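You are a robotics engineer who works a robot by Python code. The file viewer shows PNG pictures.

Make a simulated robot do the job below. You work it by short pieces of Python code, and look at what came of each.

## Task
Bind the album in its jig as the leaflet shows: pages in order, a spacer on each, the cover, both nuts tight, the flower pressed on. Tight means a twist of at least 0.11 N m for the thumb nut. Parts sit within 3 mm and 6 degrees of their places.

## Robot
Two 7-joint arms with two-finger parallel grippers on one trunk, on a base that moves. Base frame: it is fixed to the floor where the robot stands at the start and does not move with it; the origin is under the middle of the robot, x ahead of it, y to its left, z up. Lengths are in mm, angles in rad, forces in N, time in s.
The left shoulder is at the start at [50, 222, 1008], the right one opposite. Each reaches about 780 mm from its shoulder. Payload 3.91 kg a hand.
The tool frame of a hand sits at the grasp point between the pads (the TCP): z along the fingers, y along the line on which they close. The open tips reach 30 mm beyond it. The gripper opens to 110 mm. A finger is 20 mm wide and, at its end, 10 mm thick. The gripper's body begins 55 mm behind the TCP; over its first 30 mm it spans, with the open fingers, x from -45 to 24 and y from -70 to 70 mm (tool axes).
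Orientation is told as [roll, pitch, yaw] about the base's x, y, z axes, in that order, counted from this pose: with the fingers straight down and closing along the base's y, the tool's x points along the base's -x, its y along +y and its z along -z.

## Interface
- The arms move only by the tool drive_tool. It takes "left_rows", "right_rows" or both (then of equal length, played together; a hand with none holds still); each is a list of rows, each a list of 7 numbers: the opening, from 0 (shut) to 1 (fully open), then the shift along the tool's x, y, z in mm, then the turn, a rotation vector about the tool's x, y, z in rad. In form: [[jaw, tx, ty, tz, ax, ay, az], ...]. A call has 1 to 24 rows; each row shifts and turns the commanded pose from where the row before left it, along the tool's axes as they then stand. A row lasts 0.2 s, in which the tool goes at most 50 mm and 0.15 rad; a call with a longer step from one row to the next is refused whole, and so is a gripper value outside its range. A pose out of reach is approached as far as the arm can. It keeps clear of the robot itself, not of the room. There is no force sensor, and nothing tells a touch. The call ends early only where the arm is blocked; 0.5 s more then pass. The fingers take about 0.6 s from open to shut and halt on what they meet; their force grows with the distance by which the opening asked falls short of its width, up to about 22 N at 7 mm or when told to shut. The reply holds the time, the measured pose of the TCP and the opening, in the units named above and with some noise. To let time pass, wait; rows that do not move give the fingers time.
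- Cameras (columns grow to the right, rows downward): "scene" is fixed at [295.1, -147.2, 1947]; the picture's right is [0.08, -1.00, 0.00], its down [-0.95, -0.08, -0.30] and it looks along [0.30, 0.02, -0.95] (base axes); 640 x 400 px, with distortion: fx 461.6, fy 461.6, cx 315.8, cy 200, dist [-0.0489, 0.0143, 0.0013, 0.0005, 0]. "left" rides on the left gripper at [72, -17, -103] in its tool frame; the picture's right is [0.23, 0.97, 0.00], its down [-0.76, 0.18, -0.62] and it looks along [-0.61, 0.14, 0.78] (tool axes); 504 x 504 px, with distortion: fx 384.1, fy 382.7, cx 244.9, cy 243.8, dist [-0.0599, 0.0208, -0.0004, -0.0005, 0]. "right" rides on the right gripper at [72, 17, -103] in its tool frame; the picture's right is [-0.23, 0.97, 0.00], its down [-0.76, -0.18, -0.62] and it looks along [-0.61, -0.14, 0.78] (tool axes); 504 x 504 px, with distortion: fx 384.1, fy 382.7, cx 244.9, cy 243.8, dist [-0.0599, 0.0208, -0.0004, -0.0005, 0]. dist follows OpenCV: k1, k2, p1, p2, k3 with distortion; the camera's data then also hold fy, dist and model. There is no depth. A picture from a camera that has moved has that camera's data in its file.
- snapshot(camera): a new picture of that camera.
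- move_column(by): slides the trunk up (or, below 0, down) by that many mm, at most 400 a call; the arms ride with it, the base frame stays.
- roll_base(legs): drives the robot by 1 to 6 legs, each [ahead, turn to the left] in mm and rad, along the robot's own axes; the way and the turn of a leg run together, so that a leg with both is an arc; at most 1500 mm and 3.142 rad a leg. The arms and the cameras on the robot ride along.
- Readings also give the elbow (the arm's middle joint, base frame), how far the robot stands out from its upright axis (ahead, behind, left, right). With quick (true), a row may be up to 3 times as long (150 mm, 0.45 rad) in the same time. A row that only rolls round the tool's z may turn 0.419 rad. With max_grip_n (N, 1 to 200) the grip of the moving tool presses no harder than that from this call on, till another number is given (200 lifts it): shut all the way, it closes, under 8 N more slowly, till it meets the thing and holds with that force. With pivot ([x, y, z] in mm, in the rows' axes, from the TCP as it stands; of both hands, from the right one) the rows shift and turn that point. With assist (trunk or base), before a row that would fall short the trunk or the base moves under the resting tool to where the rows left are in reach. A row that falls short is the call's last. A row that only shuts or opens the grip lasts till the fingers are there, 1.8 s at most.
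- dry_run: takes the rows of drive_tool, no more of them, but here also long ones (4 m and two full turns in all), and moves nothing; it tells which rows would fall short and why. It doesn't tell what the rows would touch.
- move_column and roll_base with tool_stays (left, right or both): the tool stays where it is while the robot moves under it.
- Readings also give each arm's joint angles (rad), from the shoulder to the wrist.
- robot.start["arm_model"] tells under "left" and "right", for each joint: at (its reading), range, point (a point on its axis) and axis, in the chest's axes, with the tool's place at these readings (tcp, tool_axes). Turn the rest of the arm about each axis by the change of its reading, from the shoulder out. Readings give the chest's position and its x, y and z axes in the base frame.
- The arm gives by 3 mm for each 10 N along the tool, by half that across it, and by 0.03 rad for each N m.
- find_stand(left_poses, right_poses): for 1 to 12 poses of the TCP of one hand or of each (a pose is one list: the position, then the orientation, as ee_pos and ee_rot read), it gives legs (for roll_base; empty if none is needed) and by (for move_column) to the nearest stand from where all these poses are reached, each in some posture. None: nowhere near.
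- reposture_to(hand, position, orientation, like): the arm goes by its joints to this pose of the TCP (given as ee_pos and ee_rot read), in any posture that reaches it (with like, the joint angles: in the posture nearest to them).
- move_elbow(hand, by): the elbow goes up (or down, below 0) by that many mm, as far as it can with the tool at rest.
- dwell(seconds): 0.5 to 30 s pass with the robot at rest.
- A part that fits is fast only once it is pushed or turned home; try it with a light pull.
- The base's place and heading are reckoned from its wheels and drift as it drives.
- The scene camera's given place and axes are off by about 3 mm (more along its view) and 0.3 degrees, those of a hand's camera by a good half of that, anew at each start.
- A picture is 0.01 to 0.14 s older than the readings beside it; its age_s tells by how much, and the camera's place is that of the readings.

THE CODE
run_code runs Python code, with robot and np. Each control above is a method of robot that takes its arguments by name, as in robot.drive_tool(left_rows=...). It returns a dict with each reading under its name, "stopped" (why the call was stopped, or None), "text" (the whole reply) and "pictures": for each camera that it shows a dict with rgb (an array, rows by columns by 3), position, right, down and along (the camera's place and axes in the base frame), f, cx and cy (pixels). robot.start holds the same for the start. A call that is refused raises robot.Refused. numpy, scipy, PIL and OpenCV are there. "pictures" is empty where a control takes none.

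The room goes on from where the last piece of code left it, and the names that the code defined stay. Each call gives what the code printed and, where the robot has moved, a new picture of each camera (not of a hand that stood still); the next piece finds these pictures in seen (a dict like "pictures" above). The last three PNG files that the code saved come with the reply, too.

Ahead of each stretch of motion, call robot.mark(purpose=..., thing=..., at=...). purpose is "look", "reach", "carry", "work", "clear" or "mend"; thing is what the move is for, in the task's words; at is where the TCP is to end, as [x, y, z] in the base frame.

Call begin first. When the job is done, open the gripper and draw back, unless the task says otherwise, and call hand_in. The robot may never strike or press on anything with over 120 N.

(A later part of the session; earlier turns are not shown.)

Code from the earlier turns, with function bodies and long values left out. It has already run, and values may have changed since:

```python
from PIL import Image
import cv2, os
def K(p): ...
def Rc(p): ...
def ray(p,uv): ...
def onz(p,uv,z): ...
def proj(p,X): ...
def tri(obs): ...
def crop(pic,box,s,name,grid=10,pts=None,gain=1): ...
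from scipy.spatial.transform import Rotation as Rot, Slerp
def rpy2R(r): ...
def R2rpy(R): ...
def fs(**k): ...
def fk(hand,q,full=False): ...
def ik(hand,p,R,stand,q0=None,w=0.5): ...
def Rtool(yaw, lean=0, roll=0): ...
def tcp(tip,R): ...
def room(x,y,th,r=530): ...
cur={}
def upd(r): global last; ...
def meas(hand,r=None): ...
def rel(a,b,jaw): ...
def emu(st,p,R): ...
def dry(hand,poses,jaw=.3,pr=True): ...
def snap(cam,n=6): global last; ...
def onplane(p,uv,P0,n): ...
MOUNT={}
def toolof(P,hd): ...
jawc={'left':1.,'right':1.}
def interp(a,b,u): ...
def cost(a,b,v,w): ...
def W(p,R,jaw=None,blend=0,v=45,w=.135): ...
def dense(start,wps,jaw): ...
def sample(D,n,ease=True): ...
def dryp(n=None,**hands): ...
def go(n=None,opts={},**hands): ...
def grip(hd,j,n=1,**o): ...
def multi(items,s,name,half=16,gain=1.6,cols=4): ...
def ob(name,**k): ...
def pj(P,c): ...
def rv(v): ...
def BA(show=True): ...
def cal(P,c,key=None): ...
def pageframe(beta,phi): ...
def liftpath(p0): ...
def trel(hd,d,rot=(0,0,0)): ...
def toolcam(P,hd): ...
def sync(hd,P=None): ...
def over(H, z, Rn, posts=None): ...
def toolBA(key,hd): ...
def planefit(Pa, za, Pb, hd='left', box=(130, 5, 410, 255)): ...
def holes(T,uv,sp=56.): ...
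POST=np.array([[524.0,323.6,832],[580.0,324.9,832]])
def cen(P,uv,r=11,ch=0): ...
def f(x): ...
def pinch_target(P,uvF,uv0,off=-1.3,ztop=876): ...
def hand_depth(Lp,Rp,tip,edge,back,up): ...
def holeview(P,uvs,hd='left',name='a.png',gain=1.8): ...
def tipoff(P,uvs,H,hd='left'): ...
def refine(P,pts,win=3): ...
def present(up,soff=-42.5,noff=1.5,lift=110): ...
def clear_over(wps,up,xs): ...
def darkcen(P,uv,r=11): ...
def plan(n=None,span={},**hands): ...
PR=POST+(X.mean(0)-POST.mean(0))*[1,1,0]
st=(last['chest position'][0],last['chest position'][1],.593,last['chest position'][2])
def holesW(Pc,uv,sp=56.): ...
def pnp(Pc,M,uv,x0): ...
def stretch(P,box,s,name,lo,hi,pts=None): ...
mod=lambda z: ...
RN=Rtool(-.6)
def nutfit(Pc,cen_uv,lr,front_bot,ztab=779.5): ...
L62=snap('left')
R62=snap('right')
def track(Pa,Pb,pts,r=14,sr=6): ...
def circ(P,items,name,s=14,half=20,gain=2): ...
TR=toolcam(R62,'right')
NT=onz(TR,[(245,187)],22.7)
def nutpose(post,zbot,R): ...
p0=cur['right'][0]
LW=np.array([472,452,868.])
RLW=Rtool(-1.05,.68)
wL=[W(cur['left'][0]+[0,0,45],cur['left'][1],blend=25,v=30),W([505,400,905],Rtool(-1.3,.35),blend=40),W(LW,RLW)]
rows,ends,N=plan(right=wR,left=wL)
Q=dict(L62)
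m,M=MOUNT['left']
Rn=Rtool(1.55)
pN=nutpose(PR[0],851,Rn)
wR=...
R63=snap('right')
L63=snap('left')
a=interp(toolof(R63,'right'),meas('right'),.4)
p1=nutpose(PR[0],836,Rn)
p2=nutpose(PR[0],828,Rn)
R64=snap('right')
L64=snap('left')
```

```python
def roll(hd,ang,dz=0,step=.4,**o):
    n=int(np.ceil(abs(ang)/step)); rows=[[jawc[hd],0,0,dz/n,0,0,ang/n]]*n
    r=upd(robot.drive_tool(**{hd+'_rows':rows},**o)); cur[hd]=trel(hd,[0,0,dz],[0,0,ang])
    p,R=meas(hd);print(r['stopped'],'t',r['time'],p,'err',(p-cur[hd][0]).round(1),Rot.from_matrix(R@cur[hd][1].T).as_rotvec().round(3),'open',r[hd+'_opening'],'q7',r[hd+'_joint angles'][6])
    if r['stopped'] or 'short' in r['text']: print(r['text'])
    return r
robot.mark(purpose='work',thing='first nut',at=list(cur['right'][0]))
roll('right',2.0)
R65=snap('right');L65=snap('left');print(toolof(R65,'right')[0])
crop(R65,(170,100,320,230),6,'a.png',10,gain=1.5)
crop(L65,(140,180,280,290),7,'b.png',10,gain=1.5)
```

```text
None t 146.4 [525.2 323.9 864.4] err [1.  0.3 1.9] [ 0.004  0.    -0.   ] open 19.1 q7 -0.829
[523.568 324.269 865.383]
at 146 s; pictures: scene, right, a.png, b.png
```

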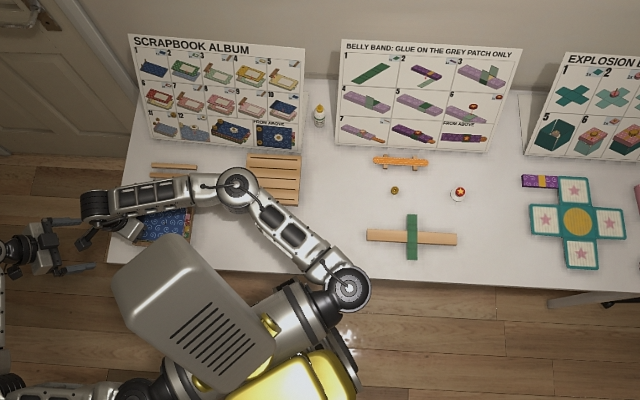

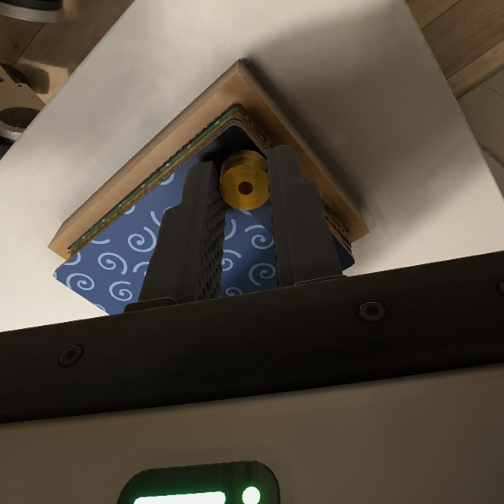

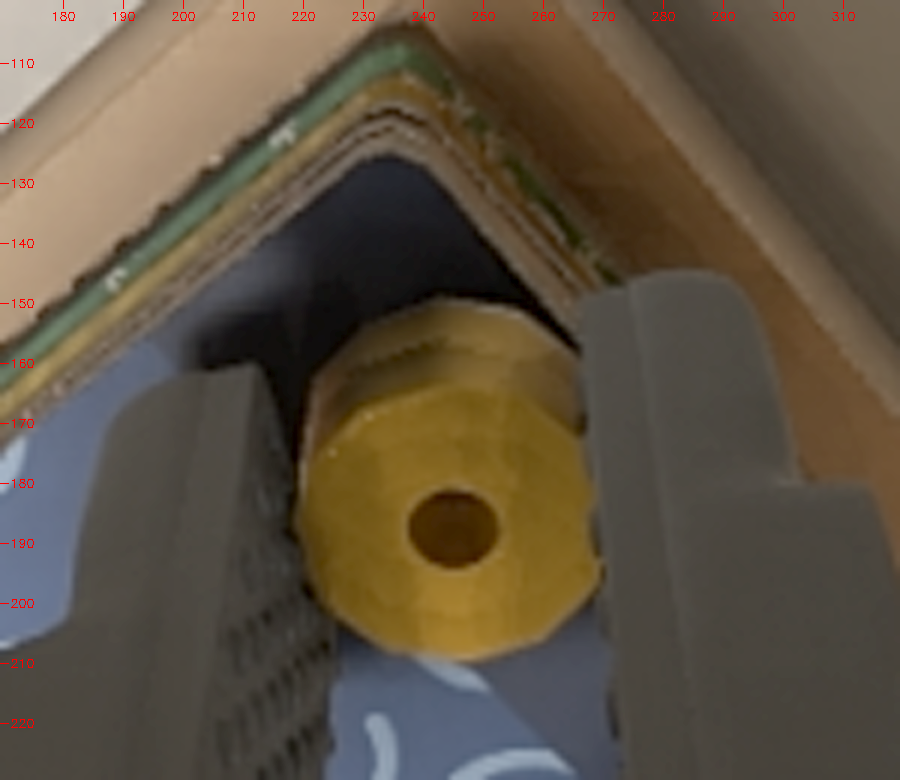

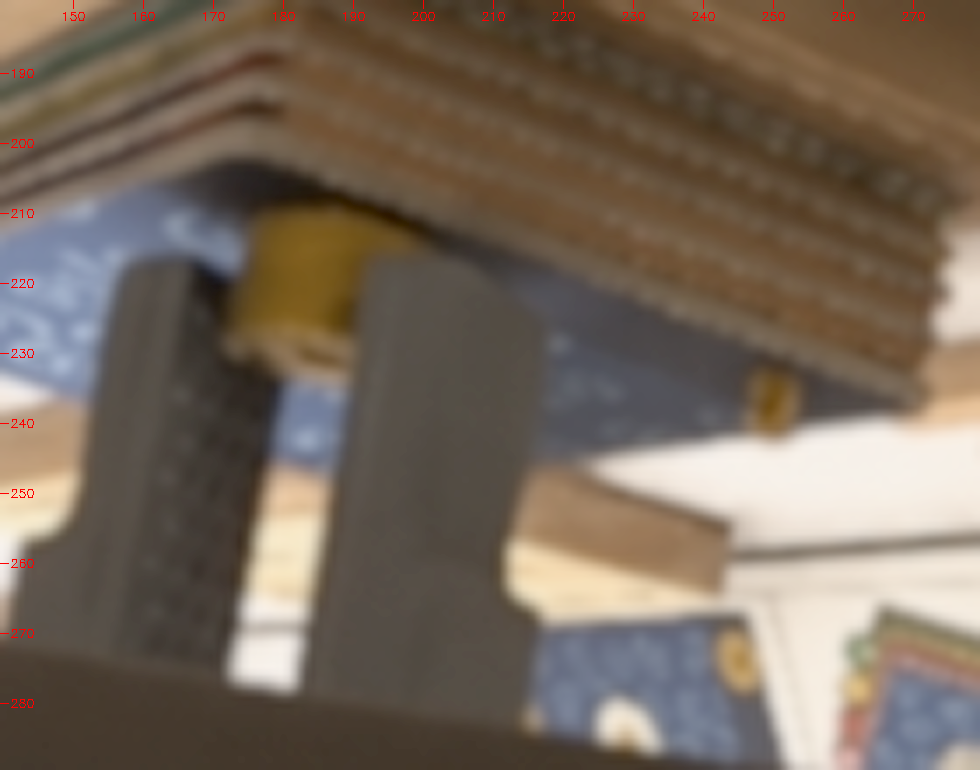

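```python
import inspect
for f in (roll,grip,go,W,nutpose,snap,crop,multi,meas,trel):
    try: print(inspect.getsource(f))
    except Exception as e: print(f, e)
print(cur, jawc)
print({k:v for k,v in last.items() if k not in('pictures','text')})
```

```text
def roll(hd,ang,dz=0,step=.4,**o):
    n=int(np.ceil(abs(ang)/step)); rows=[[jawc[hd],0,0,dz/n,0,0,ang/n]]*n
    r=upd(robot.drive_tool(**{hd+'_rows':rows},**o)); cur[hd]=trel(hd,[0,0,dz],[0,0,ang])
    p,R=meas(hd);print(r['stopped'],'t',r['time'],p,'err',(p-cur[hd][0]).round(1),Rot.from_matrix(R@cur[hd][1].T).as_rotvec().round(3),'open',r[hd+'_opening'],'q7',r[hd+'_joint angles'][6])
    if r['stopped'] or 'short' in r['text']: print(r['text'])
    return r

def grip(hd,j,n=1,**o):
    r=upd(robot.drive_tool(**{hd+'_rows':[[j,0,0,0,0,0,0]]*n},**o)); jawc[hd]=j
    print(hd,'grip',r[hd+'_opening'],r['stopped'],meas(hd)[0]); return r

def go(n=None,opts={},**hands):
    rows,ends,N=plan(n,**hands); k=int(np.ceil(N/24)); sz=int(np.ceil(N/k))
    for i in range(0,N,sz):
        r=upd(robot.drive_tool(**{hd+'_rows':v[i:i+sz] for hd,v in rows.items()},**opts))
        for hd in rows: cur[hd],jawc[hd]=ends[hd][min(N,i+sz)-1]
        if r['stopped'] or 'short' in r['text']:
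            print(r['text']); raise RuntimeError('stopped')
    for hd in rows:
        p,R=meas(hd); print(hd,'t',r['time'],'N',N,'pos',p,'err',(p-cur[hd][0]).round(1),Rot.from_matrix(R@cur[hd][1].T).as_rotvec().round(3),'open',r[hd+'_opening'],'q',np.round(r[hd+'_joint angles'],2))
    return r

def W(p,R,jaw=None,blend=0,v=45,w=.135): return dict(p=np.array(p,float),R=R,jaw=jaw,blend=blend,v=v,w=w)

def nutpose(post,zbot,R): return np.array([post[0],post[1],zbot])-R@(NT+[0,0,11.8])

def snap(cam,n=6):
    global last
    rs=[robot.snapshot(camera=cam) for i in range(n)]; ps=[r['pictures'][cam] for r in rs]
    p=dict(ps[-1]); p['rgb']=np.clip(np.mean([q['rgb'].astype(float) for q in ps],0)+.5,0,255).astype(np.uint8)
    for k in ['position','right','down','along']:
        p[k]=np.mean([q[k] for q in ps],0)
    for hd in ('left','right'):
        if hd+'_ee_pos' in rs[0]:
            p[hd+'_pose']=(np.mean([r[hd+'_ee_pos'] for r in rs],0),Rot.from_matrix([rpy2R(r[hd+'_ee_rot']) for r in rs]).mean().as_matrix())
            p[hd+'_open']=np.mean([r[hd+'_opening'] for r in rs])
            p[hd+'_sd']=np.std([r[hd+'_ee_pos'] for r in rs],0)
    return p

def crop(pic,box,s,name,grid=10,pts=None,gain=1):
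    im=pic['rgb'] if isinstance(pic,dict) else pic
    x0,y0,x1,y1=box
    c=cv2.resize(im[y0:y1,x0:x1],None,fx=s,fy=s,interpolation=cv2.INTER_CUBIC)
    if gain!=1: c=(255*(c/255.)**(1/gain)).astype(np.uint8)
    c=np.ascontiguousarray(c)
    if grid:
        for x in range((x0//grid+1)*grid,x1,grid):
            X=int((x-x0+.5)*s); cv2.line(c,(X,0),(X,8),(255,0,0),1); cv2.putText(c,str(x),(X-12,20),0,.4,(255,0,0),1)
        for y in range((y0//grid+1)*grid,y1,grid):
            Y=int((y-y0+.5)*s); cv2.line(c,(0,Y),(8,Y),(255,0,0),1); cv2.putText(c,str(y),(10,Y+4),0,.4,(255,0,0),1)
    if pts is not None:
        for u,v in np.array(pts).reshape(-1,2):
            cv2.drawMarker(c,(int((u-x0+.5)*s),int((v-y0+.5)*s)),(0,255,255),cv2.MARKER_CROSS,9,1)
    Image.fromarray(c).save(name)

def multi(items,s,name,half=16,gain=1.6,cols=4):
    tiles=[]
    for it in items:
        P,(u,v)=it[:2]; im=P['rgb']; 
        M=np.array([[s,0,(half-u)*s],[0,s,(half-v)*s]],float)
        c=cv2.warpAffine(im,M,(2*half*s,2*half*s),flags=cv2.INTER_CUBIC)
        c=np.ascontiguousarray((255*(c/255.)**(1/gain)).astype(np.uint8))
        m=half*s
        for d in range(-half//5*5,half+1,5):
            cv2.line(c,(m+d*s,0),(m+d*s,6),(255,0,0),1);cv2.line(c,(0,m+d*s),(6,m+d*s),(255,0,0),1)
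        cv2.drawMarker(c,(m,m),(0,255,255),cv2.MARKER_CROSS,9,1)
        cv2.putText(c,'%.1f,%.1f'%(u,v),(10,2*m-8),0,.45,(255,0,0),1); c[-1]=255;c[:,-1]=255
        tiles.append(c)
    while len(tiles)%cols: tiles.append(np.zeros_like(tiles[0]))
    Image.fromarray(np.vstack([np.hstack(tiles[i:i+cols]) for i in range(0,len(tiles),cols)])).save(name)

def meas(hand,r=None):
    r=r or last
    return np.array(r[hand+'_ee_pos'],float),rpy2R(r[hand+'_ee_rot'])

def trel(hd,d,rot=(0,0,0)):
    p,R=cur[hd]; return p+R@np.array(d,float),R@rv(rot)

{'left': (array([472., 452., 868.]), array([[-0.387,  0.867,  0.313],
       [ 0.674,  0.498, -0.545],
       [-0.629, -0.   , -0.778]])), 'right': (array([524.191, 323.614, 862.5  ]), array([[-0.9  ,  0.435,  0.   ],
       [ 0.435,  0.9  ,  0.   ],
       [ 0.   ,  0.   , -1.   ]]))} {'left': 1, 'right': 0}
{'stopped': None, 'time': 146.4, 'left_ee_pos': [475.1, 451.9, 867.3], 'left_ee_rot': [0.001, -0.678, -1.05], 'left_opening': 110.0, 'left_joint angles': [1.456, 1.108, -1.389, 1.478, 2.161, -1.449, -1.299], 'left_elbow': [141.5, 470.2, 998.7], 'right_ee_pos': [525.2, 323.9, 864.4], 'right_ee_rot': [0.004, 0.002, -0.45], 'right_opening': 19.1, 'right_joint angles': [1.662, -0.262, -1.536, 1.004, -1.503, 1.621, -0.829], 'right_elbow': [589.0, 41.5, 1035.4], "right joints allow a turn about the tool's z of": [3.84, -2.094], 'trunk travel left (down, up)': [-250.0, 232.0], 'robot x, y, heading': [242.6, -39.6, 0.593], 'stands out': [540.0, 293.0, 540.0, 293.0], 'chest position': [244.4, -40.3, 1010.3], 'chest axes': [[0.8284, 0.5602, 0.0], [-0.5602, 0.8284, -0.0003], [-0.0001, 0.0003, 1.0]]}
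at 146 s; pictures: none, as the robot has not moved
```

```python
R66=snap('right');L66=snap('left');S66=snap('scene')
Image.fromarray(R66['rgb']).resize((1008,1008),Image.BICUBIC).save('a.png')
crop(L66,(140,170,290,290),6,'b.png')
Image.fromarray(L66['rgb']).resize((1008,1008),Image.BICUBIC).save('c.png')
print(R66['right_pose'][0])
```

```text
Traceback (most recent call last):
  File "code115", line 5, in <module>
    print(R66['right_pose'][0])
          ~~~^^^^^^^^^^^^^^
KeyError: 'right_pose'
at 146 s; pictures: a.png, b.png, c.png
```

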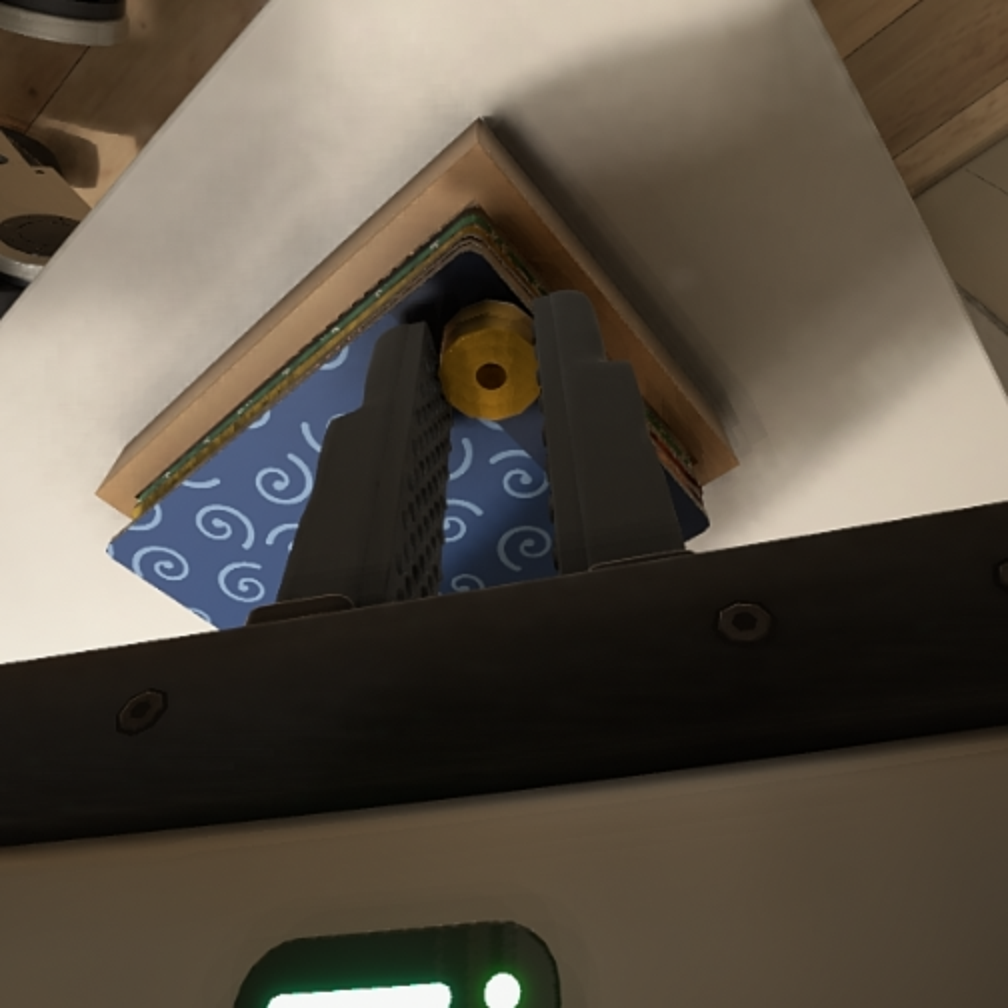

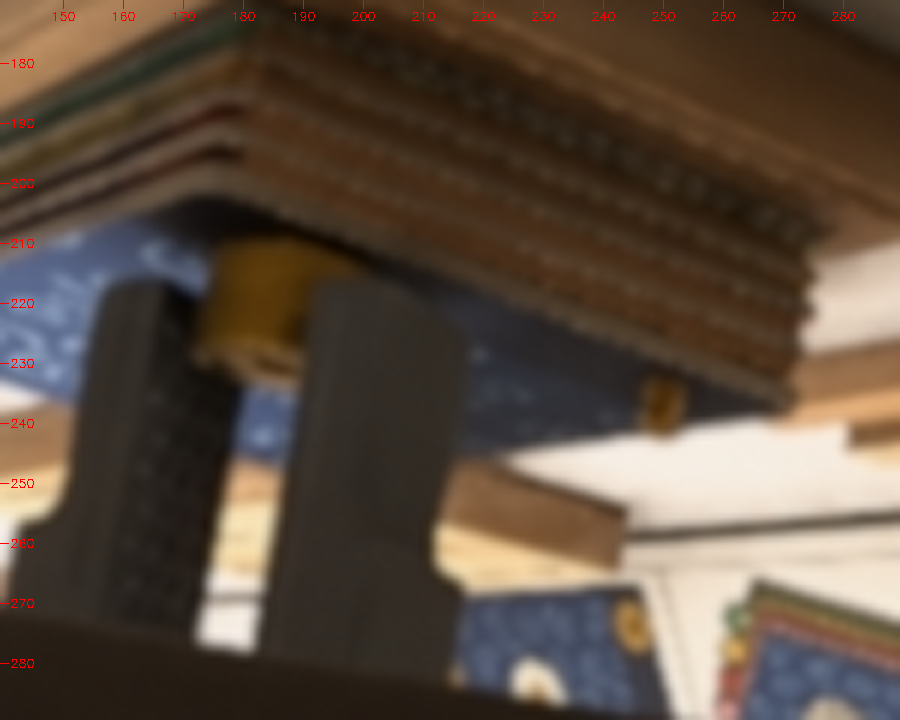

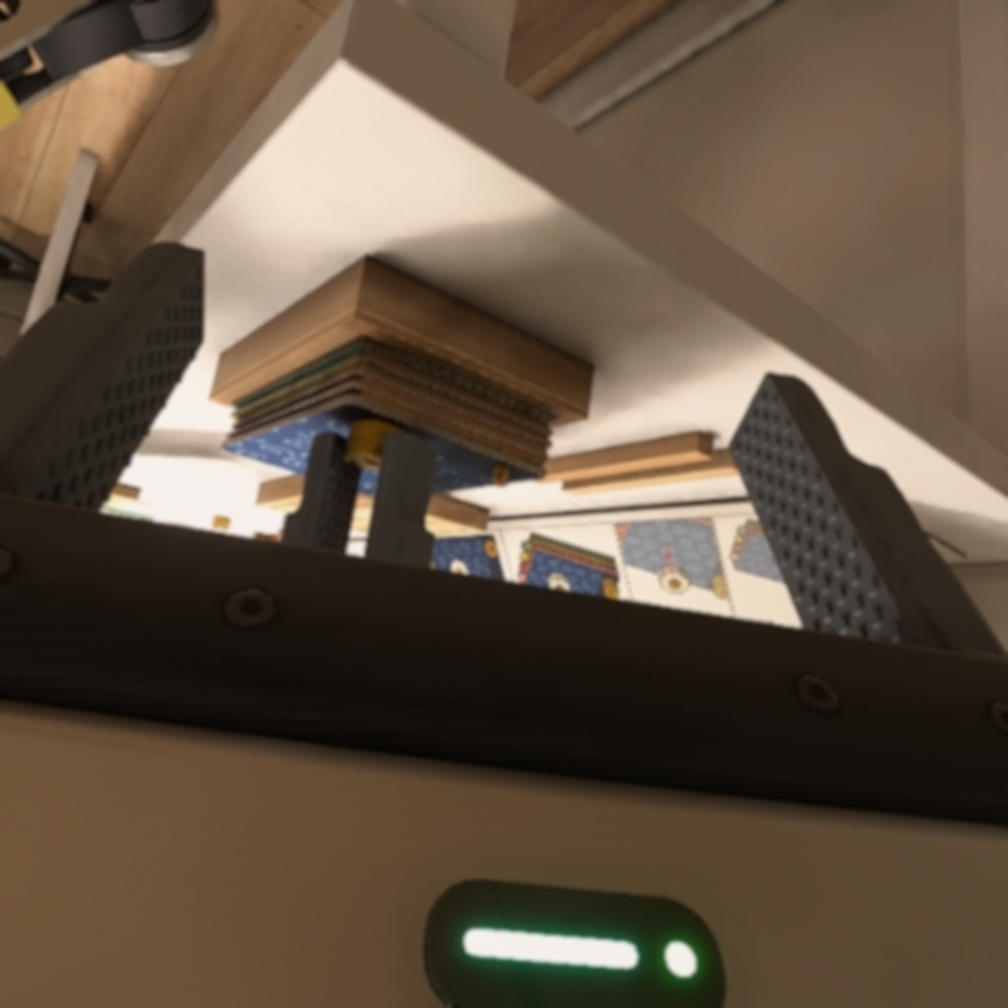

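```python
robot.mark(purpose='work',thing='first nut',at=[524,324,862])
r=roll('right',1.9)
R67=snap('right');L67=snap('left')
multi([(R64,(245,182)),(R66,(245,182)),(R67,(245,182))],5,'a.png',half=45,cols=3)
multi([(L64,(186,220)),(L66,(186,220)),(L67,(186,220))],7,'b.png',half=32,cols=3)
Image.fromarray(np.hstack([L66['rgb'],L67['rgb']])).save('c.png')
```

```text
None t 147.7 [524.3 323.5 864.1] err [ 0.1 -0.1  1.6] [ 0.001  0.008 -0.004] open 17.9 q7 1.068
at 148 s; pictures: scene, right, a.png, b.png, c.png
```

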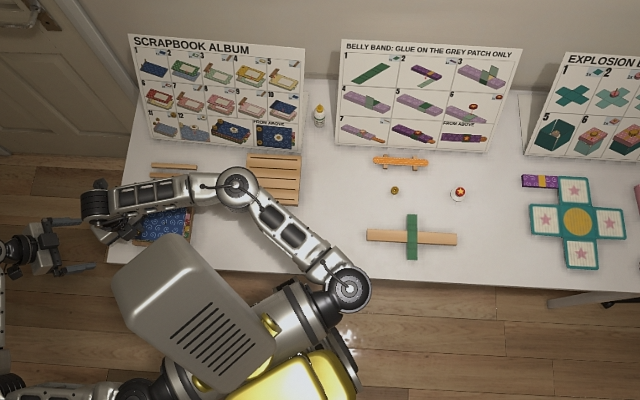

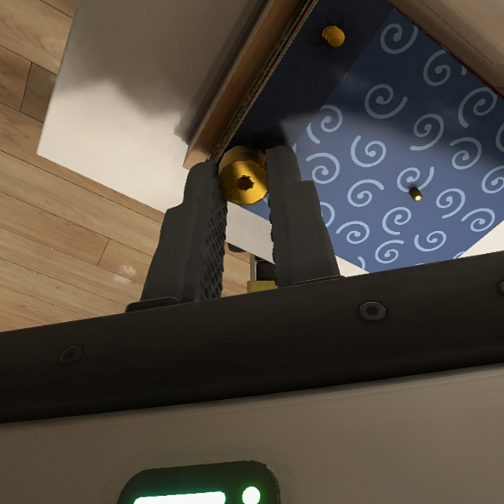

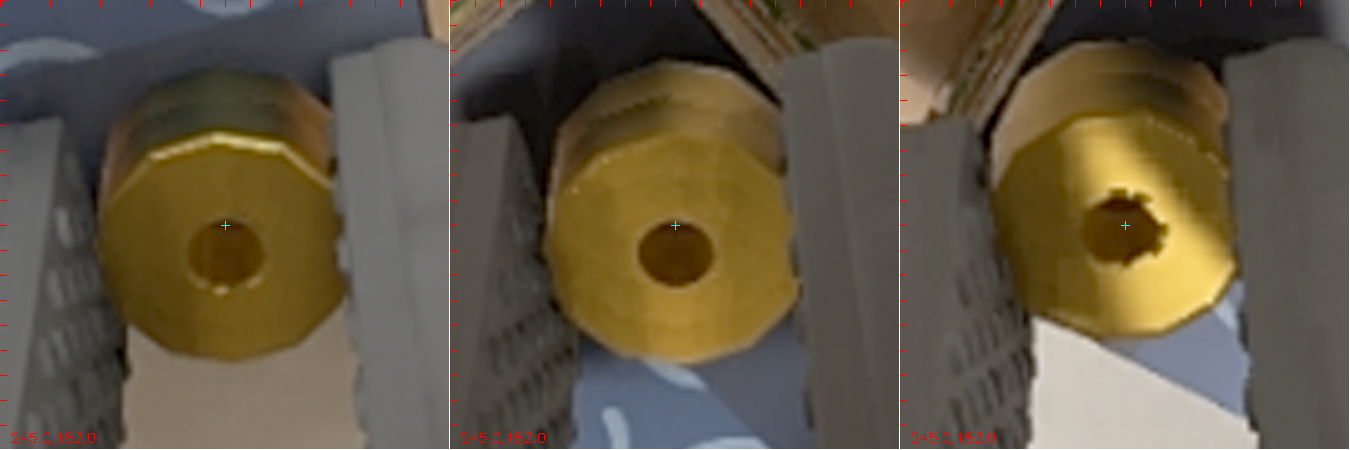

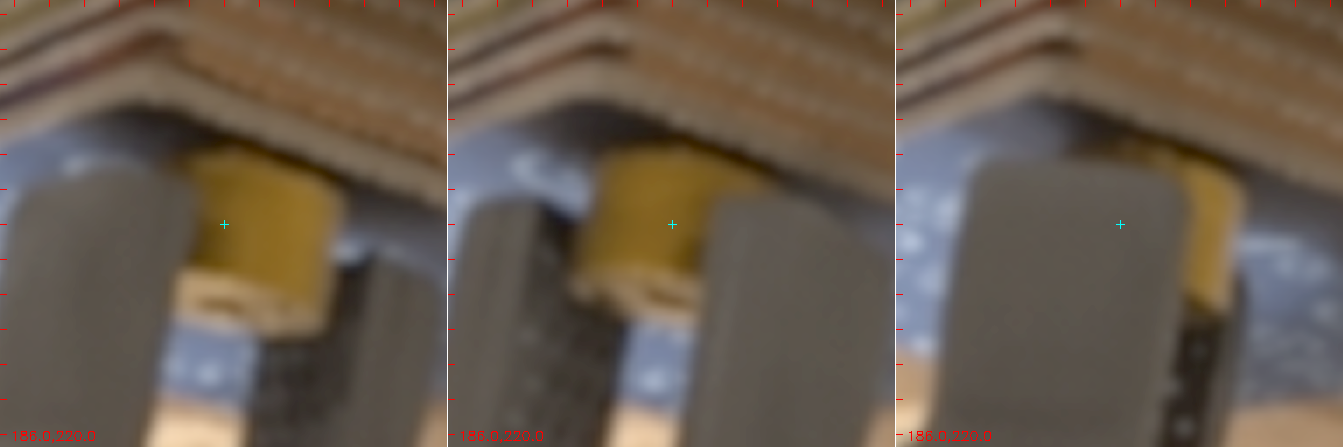

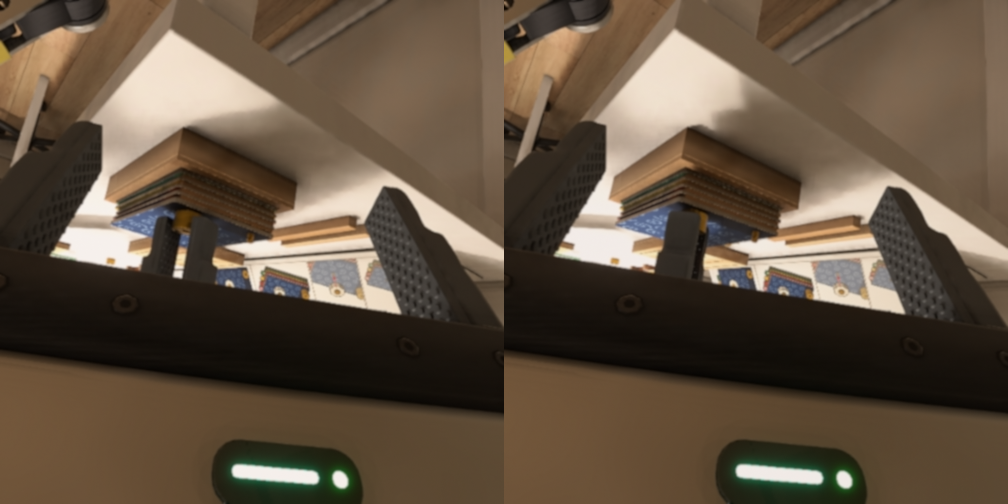

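```python
def reg(A,B,box):
    x0,y0,x1,y1=box
    a=cv2.cvtColor(A['rgb'],cv2.COLOR_RGB2GRAY).astype(np.float32); b=cv2.cvtColor(B['rgb'],cv2.COLOR_RGB2GRAY).astype(np.float32)
    M=np.eye(2,3,dtype=np.float32)
    cc,M=cv2.findTransformECC(a[y0:y1,x0:x1],b[y0:y1,x0:x1],M,cv2.MOTION_TRANSLATION,(3,200,1e-6),None,1)
    return round(cc,3),M[:,2].round(2)
for nm,box in dict(corner=(165,120,205,160),left=(100,170,135,215),right=(270,175,305,220),table=(150,15,200,55),post=(240,226,262,246)).items():
    print(nm,reg(L64,L66,box),reg(L64,L67,box))
for P,uv in ((R64,(245,187.5)),(R66,(245,187.5)),(R67,(244.7,183))):
    C=cal(P,'right')
    for z in (837,840,843): print(z,onz(C,uv,z).round(1),end=' ')
    print()
print(onz(cal(R67,'right'),(333,36),830))
multi([(R66,(245,182)),(R67,(245,182))],9,'a.png',half=36,cols=2,gain=1.3)
multi([(L64,(190,220)),(L66,(190,220)),(L67,(190,220))],10,'b.png',half=22,cols=3,gain=2)
```

```text
corner (0.992, array([-0.72,  0.59], dtype=float32)) (0.974, array([-0.34,  0.39], dtype=float32))
left (0.995, array([0.01, 0.15], dtype=float32)) (0.991, array([0.3 , 0.15], dtype=float32))
right (0.998, array([-0.08,  0.09], dtype=float32)) (0.996, array([ 0.2 , -0.01], dtype=float32))
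table (0.995, array([-0.2 ,  0.11], dtype=float32)) (0.995, array([ 0.23, -0.31], dtype=float32))
post (0.995, array([0.21, 1.02], dtype=float32)) (0.98, array([ 0.33, -0.95], dtype=float32))
837 [525.1 327.8 837. ] 840 [524.7 326.1 840. ] 843 [524.3 324.4 843. ] 
837 [526.3 322.3 837. ] 840 [524.9 323.4 840. ] 843 [523.6 324.5 843. ] 
837 [523.9 323.5 837. ] 840 [525.3 324.4 840. ] 843 [526.8 325.3 843. ] 
[581.403 326.35  830.   ]
at 148 s; pictures: a.png, b.png
```

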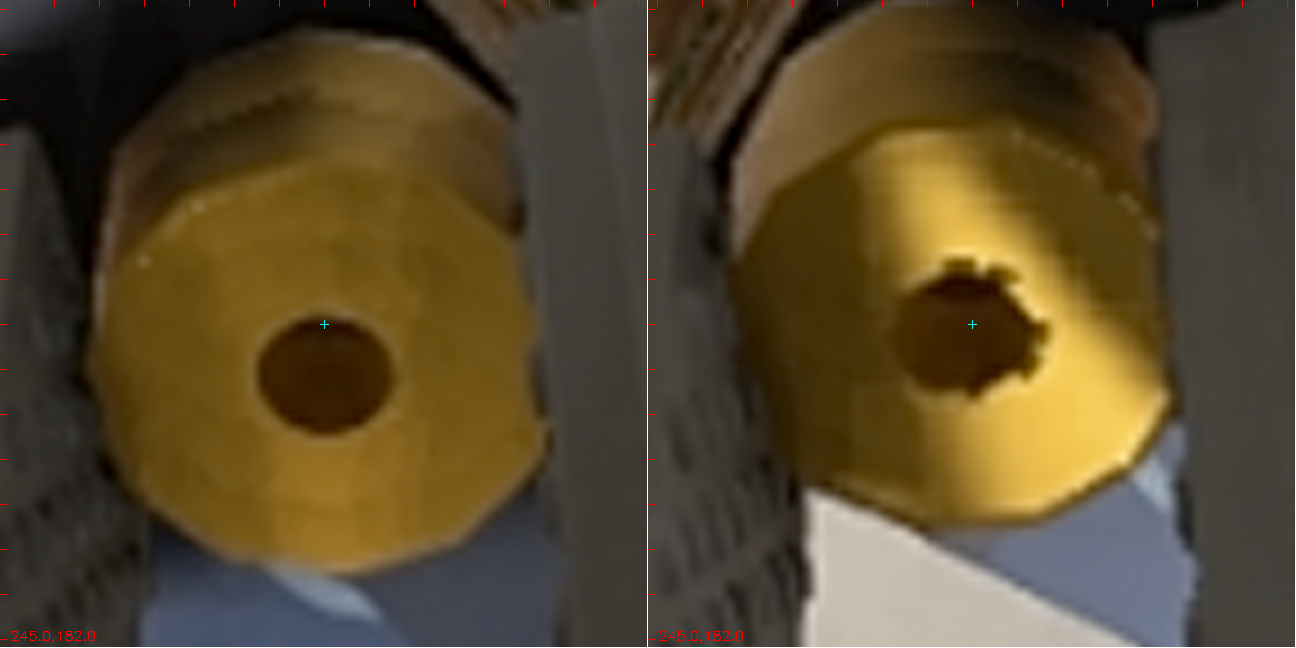

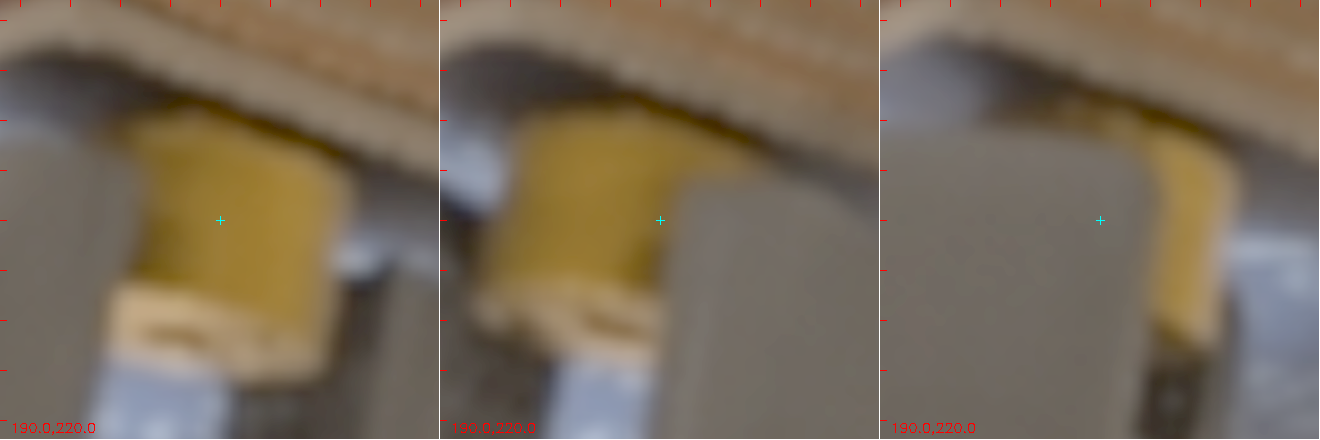

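```python
rows=[[0,0,0,1,0,0,.149]]+[[0,0,0,0,0,0,.418]]*4
r=upd(robot.drive_tool(right_rows=rows)); cur['right']=trel('right',[0,0,1],[0,0,.149+4*.418])
p,R=meas('right');print(r['stopped'],p,(p-cur['right'][0]).round(1),Rot.from_matrix(R@cur['right'][1].T).as_rotvec().round(3),r['right_opening'],r['right_joint angles'])
R68=snap('right');L68=snap('left')
multi([(R66,(245,180)),(R67,(245,180)),(R68,(245,180))],6,'a.png',half=37,cols=3,gain=1.3)
multi([(L64,(190,220)),(L67,(190,220)),(L68,(190,220))],10,'b.png',half=22,cols=3,gain=2)
for nm,box in dict(corner=(165,120,205,160),left=(100,170,135,215),right=(270,175,305,220),table=(150,15,200,55)).items():
    print(nm,reg(L64,L68,box))
```

```text
None [524.7 325.6 862.2] [0.5 2.  0.7] [ 0.006  0.004 -0.   ] 17.9 [1.721, -0.267, -1.634, 0.995, -1.391, 1.557, 2.882]
corner (0.975, array([-0.1,  0.1], dtype=float32))
left (0.995, array([0.21, 0.08], dtype=float32))
right (0.995, array([-0.16,  0.19], dtype=float32))
table (0.983, array([-0.19,  0.28], dtype=float32))
at 149 s; pictures: scene, right, a.png, b.png
```

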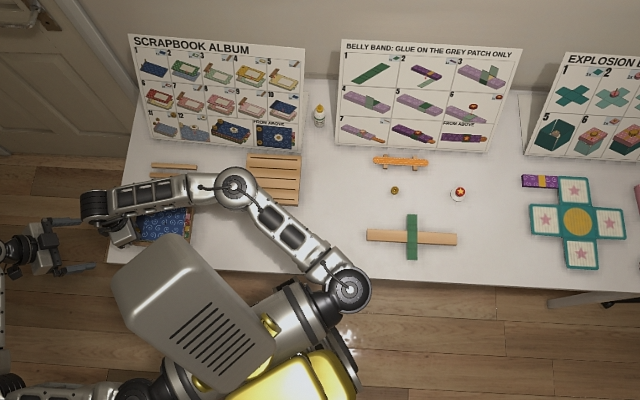

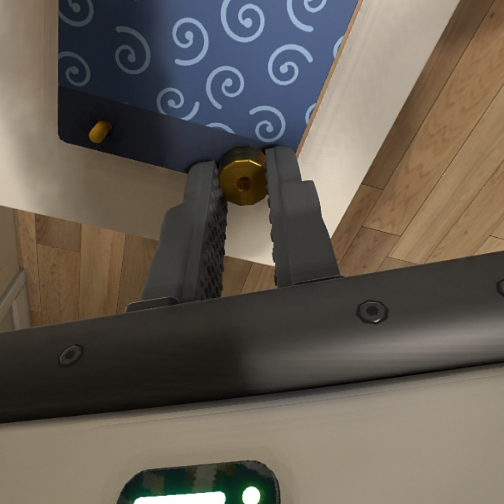

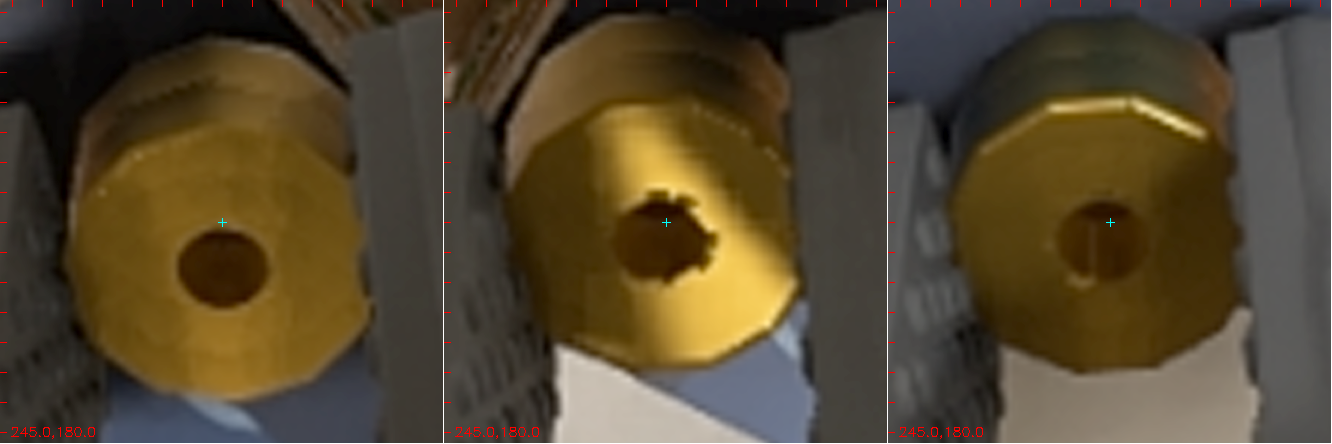

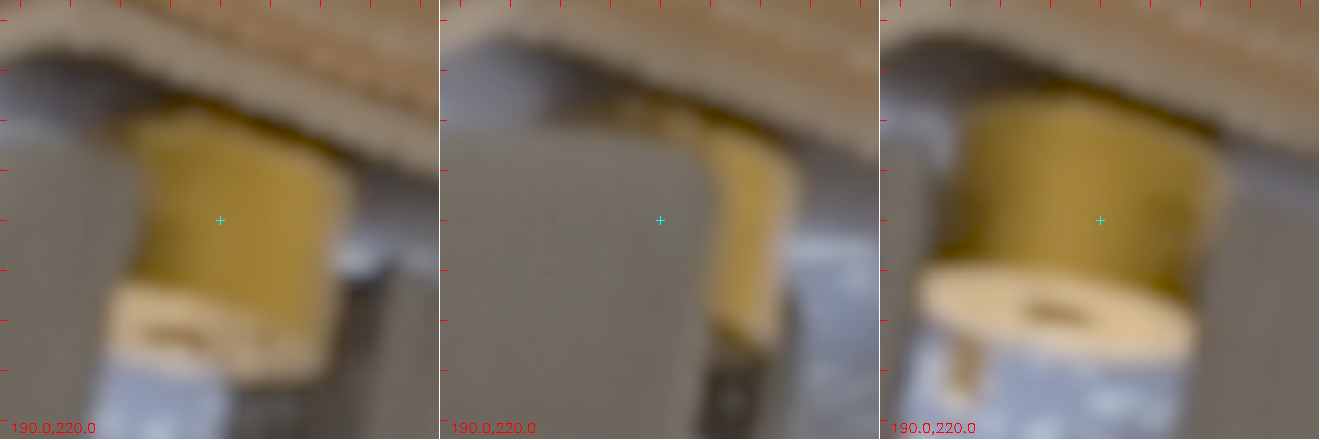

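```python
print([j['range'] for j in robot.start['arm_model']['right']['joints']] if 'joints' in robot.start['arm_model']['right'] else robot.start['arm_model']['right'].keys())
robot.mark(purpose='work',thing='first nut',at=[524,324,860])
j=.29
rows=[[j,0,0,0,0,0,0],[j,0,0,1.2,0,0,-.14]]+[[j,0,0,0,0,0,-5.6/14]]*14
d=robot.dry_run(right_rows=rows); print(d['text'][:300])
r=upd(robot.drive_tool(right_rows=rows)); cur['right']=trel('right',[0,0,1.2],[0,0,-5.74]); jawc['right']=j
p,R=meas('right');print(r['stopped'],p,(p-cur['right'][0]).round(1),Rot.from_matrix(R@cur['right'][1].T).as_rotvec().round(3),r['right_opening'],r['right_joint angles'])
R69=snap('right');L69=snap('left')
multi([(R68,(245,185)),(R69,(245,185))],6,'a.png',half=55,cols=2,gain=1.3)
multi([(L68,(188,220)),(L69,(188,220))],10,'b.png',half=32,cols=2,gain=2)
```

```text
dict_keys(['at', 'range', 'point', 'axis', 'slides', 'tcp', 'tool_axes'])
every row is in reach
None [524.2 322.8 859.7] [ 0.  -0.8 -0.6] [0.003 0.001 0.007] 31.7 [1.648, -0.262, -1.531, 1.007, -1.518, 1.625, -2.852]
at 153 s; pictures: scene, right, a.png, b.png
```

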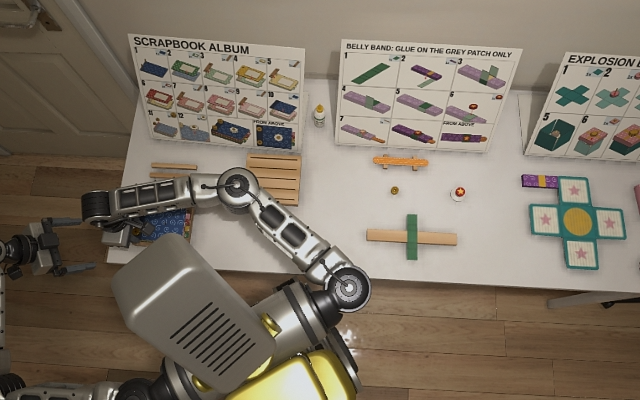

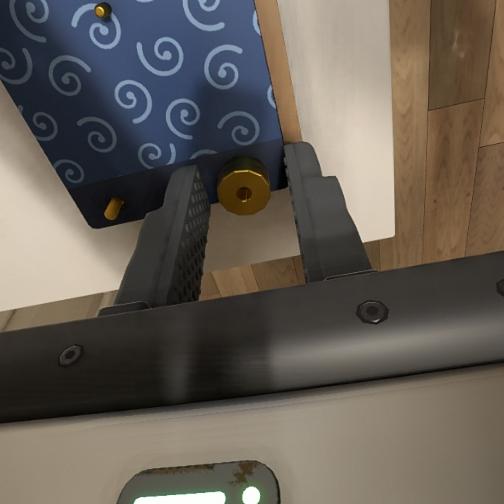

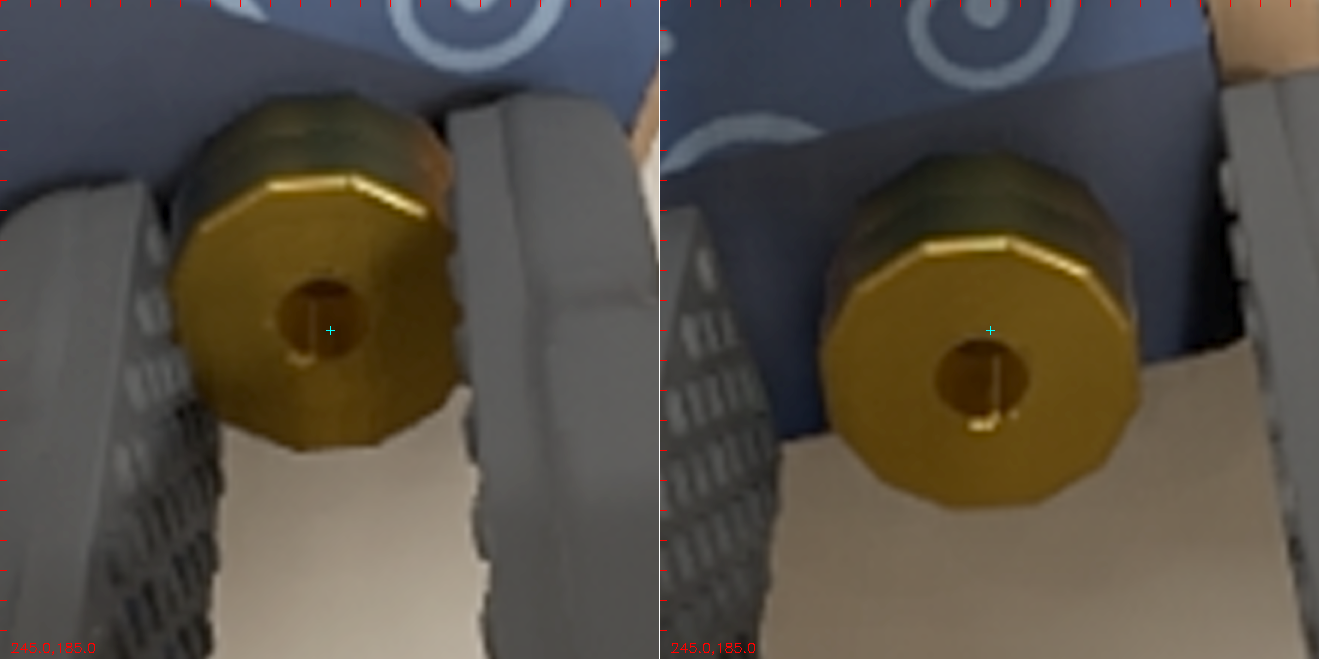

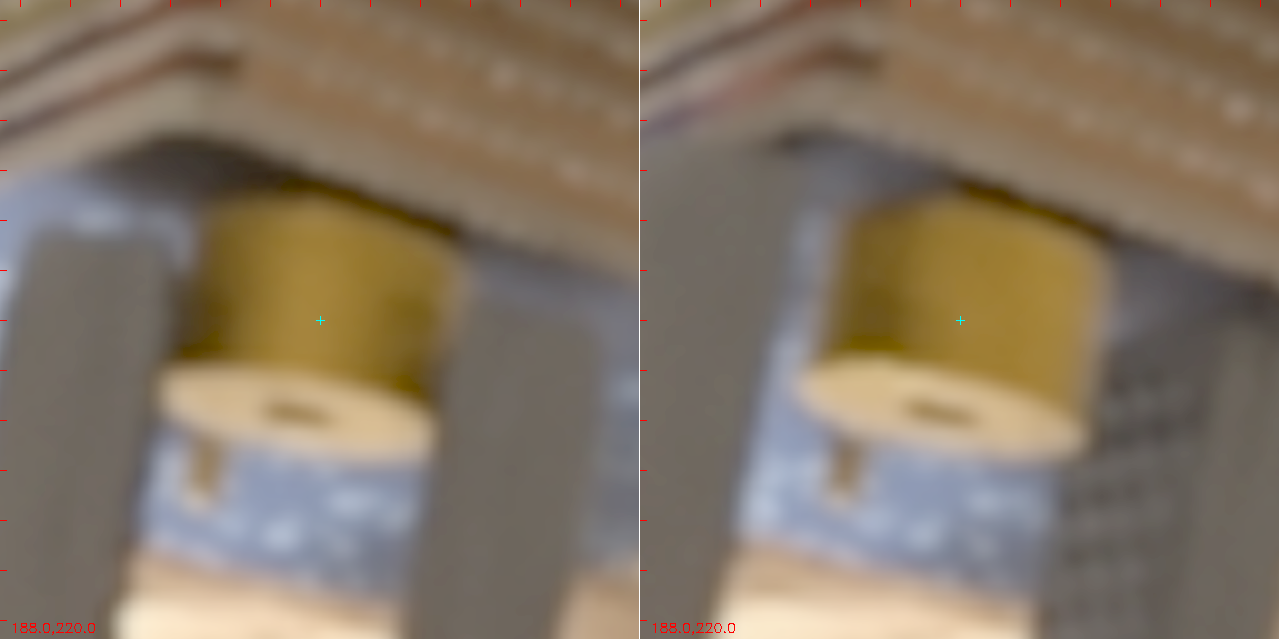

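```python
Tc=toolcam(R69,'right')
for z in (19,20.7,22): print(onz(Tc,(243.8,192.9),z).round(1))
print(NT, robot.start['arm_model']['right']['range'][6])
grip('right',0)
R70=snap('right')
rows=[[0,0,0,.6,0,0,.14]]+[[0,0,0,0,0,0,(3.665-.14)/9]]*9
r=upd(robot.drive_tool(right_rows=rows)); cur['right']=trel('right',[0,0,.6],[0,0,3.665])
p,R=meas('right');print(r['stopped'],p,(p-cur['right'][0]).round(1),Rot.from_matrix(R@cur['right'][1].T).as_rotvec().round(3),r['right_opening'],r['right_joint angles'])
R71=snap('right');L71=snap('left')
multi([(R69,(245,188)),(R70,(245,188)),(R71,(245,188))],6,'a.png',half=37,cols=3,gain=1.3)
multi([(L69,(188,220)),(L71,(188,220))],10,'b.png',half=32,cols=2,gain=2)
for nm,box in dict(corner=(165,120,205,160),left=(100,170,135,215),right=(270,175,305,220),table=(150,15,200,55)).items():
    print(nm,reg(L64,L71,box))
```

```text
[-0.2 -0.4 19. ]
[-1.2 -0.7 20.7]
[-2.  -0.8 22. ]
[ 0.005  0.087 22.7  ] [-3.00197, 3.00197]
right grip 19.0 None [524.2 322.8 859.7]
None [525.2 322.9 859.6] [ 1.  -0.7 -0.1] [ 0.006  0.    -0.001] 19.0 [1.684, -0.264, -1.576, 1.002, -1.461, 1.595, 0.817]
corner (0.987, array([-0.81,  0.43], dtype=float32))
left (0.996, array([-0.04,  0.05], dtype=float32))
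right (0.997, array([-0.62,  0.05], dtype=float32))
table (0.999, array([-0.58, -0.16], dtype=float32))
at 156 s; pictures: scene, right, a.png, b.png
```

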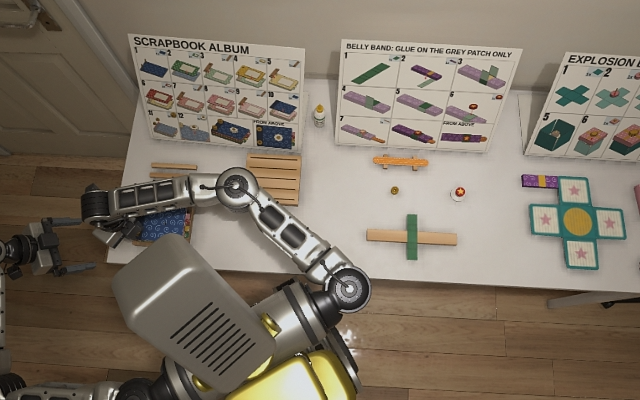

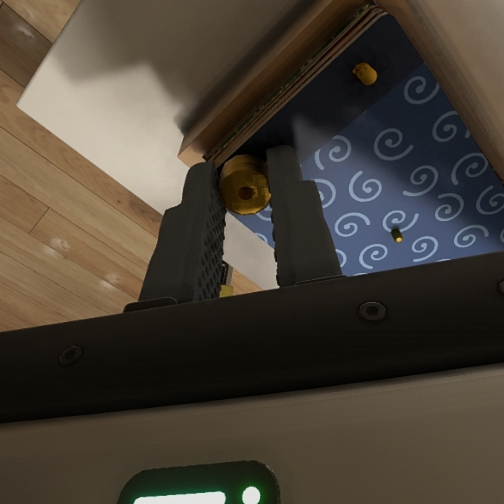

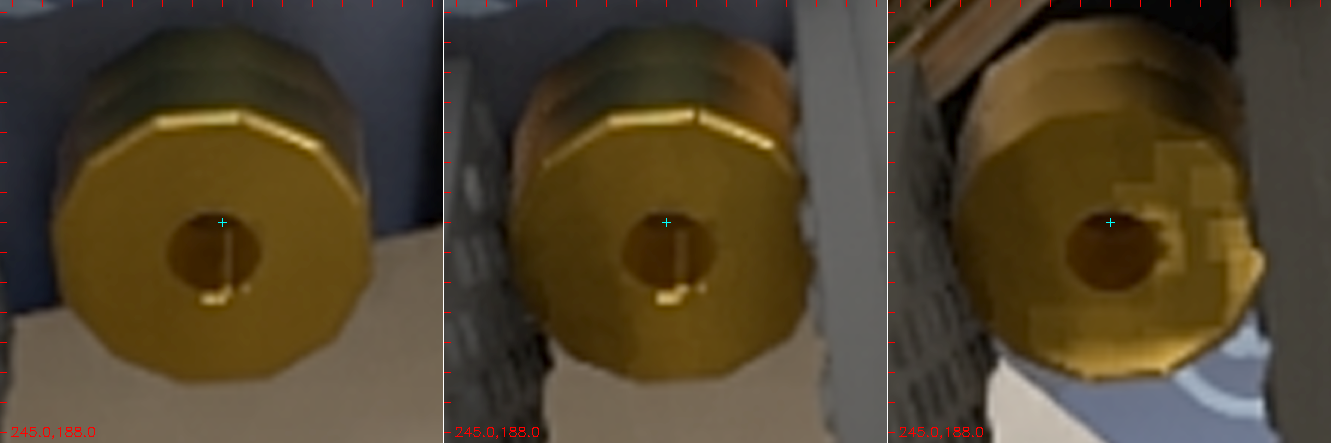

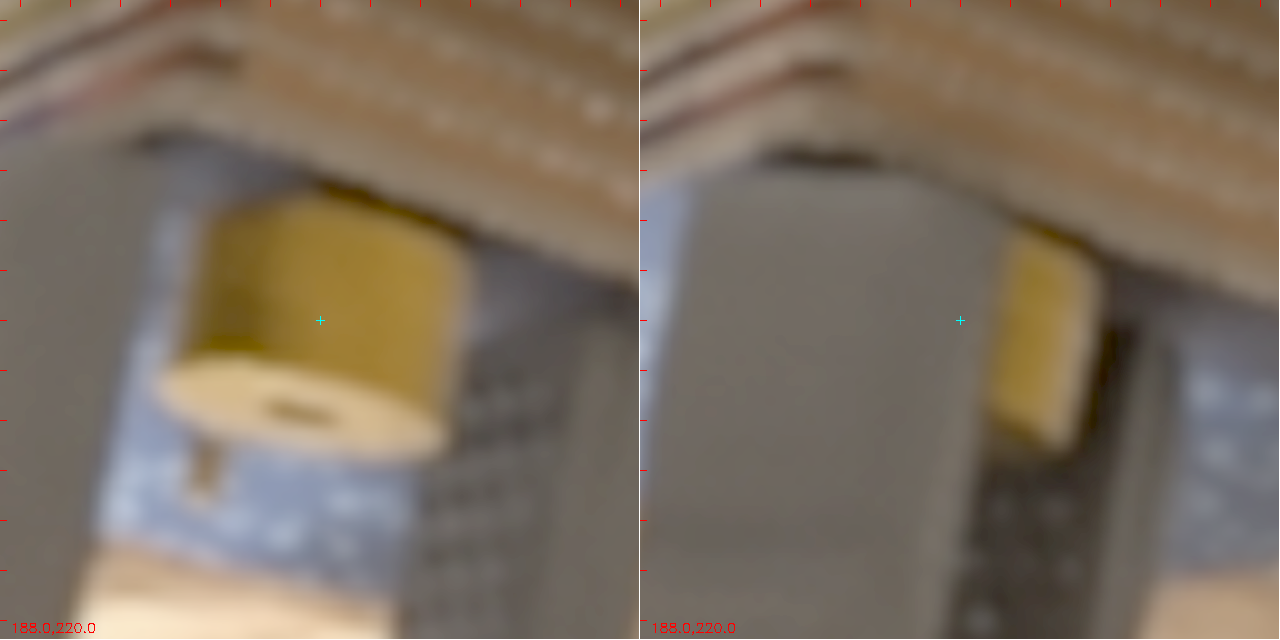

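```python
def regy(A,B,box):
    x0,y0,x1,y1=box
    a=cv2.cvtColor(A['rgb'],cv2.COLOR_RGB2GRAY).astype(np.float32); b=cv2.cvtColor(B['rgb'],cv2.COLOR_RGB2GRAY).astype(np.float32)
    best=[]
    for dy in np.arange(-4,4.01,.1):
        bb=cv2.warpAffine(b,np.array([[1,0,0],[0,1,-dy]],float),b.shape[::-1],flags=cv2.INTER_CUBIC)
        u=np.diff(a[y0:y1,x0:x1],axis=0);v=np.diff(bb[y0:y1,x0:x1],axis=0)
        best.append((np.corrcoef(u.ravel(),v.ravel())[0,1],dy))
    c,dy=max(best); return '%.1f(%.2f)'%(dy,c)
for nm,box in dict(jigcorner=(165,120,205,160),jigtop=(170,158,200,176),corner=(165,175,200,201),mid=(215,195,240,222),far=(245,205,272,232),leftp=(120,192,150,208)).items():
    print(nm,[regy(L64,B,box) for B in (L66,L67,L68,L69,L71)])
ims=[cv2.resize(P['rgb'][120:260,100:300],None,fx=3.3,fy=3.3,interpolation=cv2.INTER_CUBIC)[::-1,::-1] for P in (L64,L68,L69,L71)]
im=np.vstack([np.hstack(ims[:2]),np.hstack(ims[2:])]); Image.fromarray((255*(im/255.)**(1/1.6)).astype(np.uint8)).save('a.png')
crop(R71,(150,0,450,260),4,'b.png',gain=1.6,grid=20)
```

```text
jigcorner ['0.2(0.93)', '0.0(0.96)', '0.2(0.95)', '-0.2(0.97)', '0.0(0.95)']
jigtop ['0.2(0.90)', '0.0(0.96)', '0.0(0.60)', '-0.4(0.52)', '0.0(0.94)']
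corner ['0.8(0.85)', '0.7(0.87)', '0.0(0.86)', '-0.2(0.84)', '0.2(0.69)']
mid ['0.7(0.67)', '-0.5(0.51)', '-0.3(0.39)', '-0.7(0.49)', '1.2(0.56)']
far ['0.9(0.89)', '-0.6(0.56)', '-0.4(0.53)', '-0.7(0.51)', '0.9(0.54)']
leftp ['0.6(0.95)', '0.8(0.95)', '0.3(0.96)', '0.2(0.93)', '0.3(0.95)']
at 156 s; pictures: a.png, b.png
```

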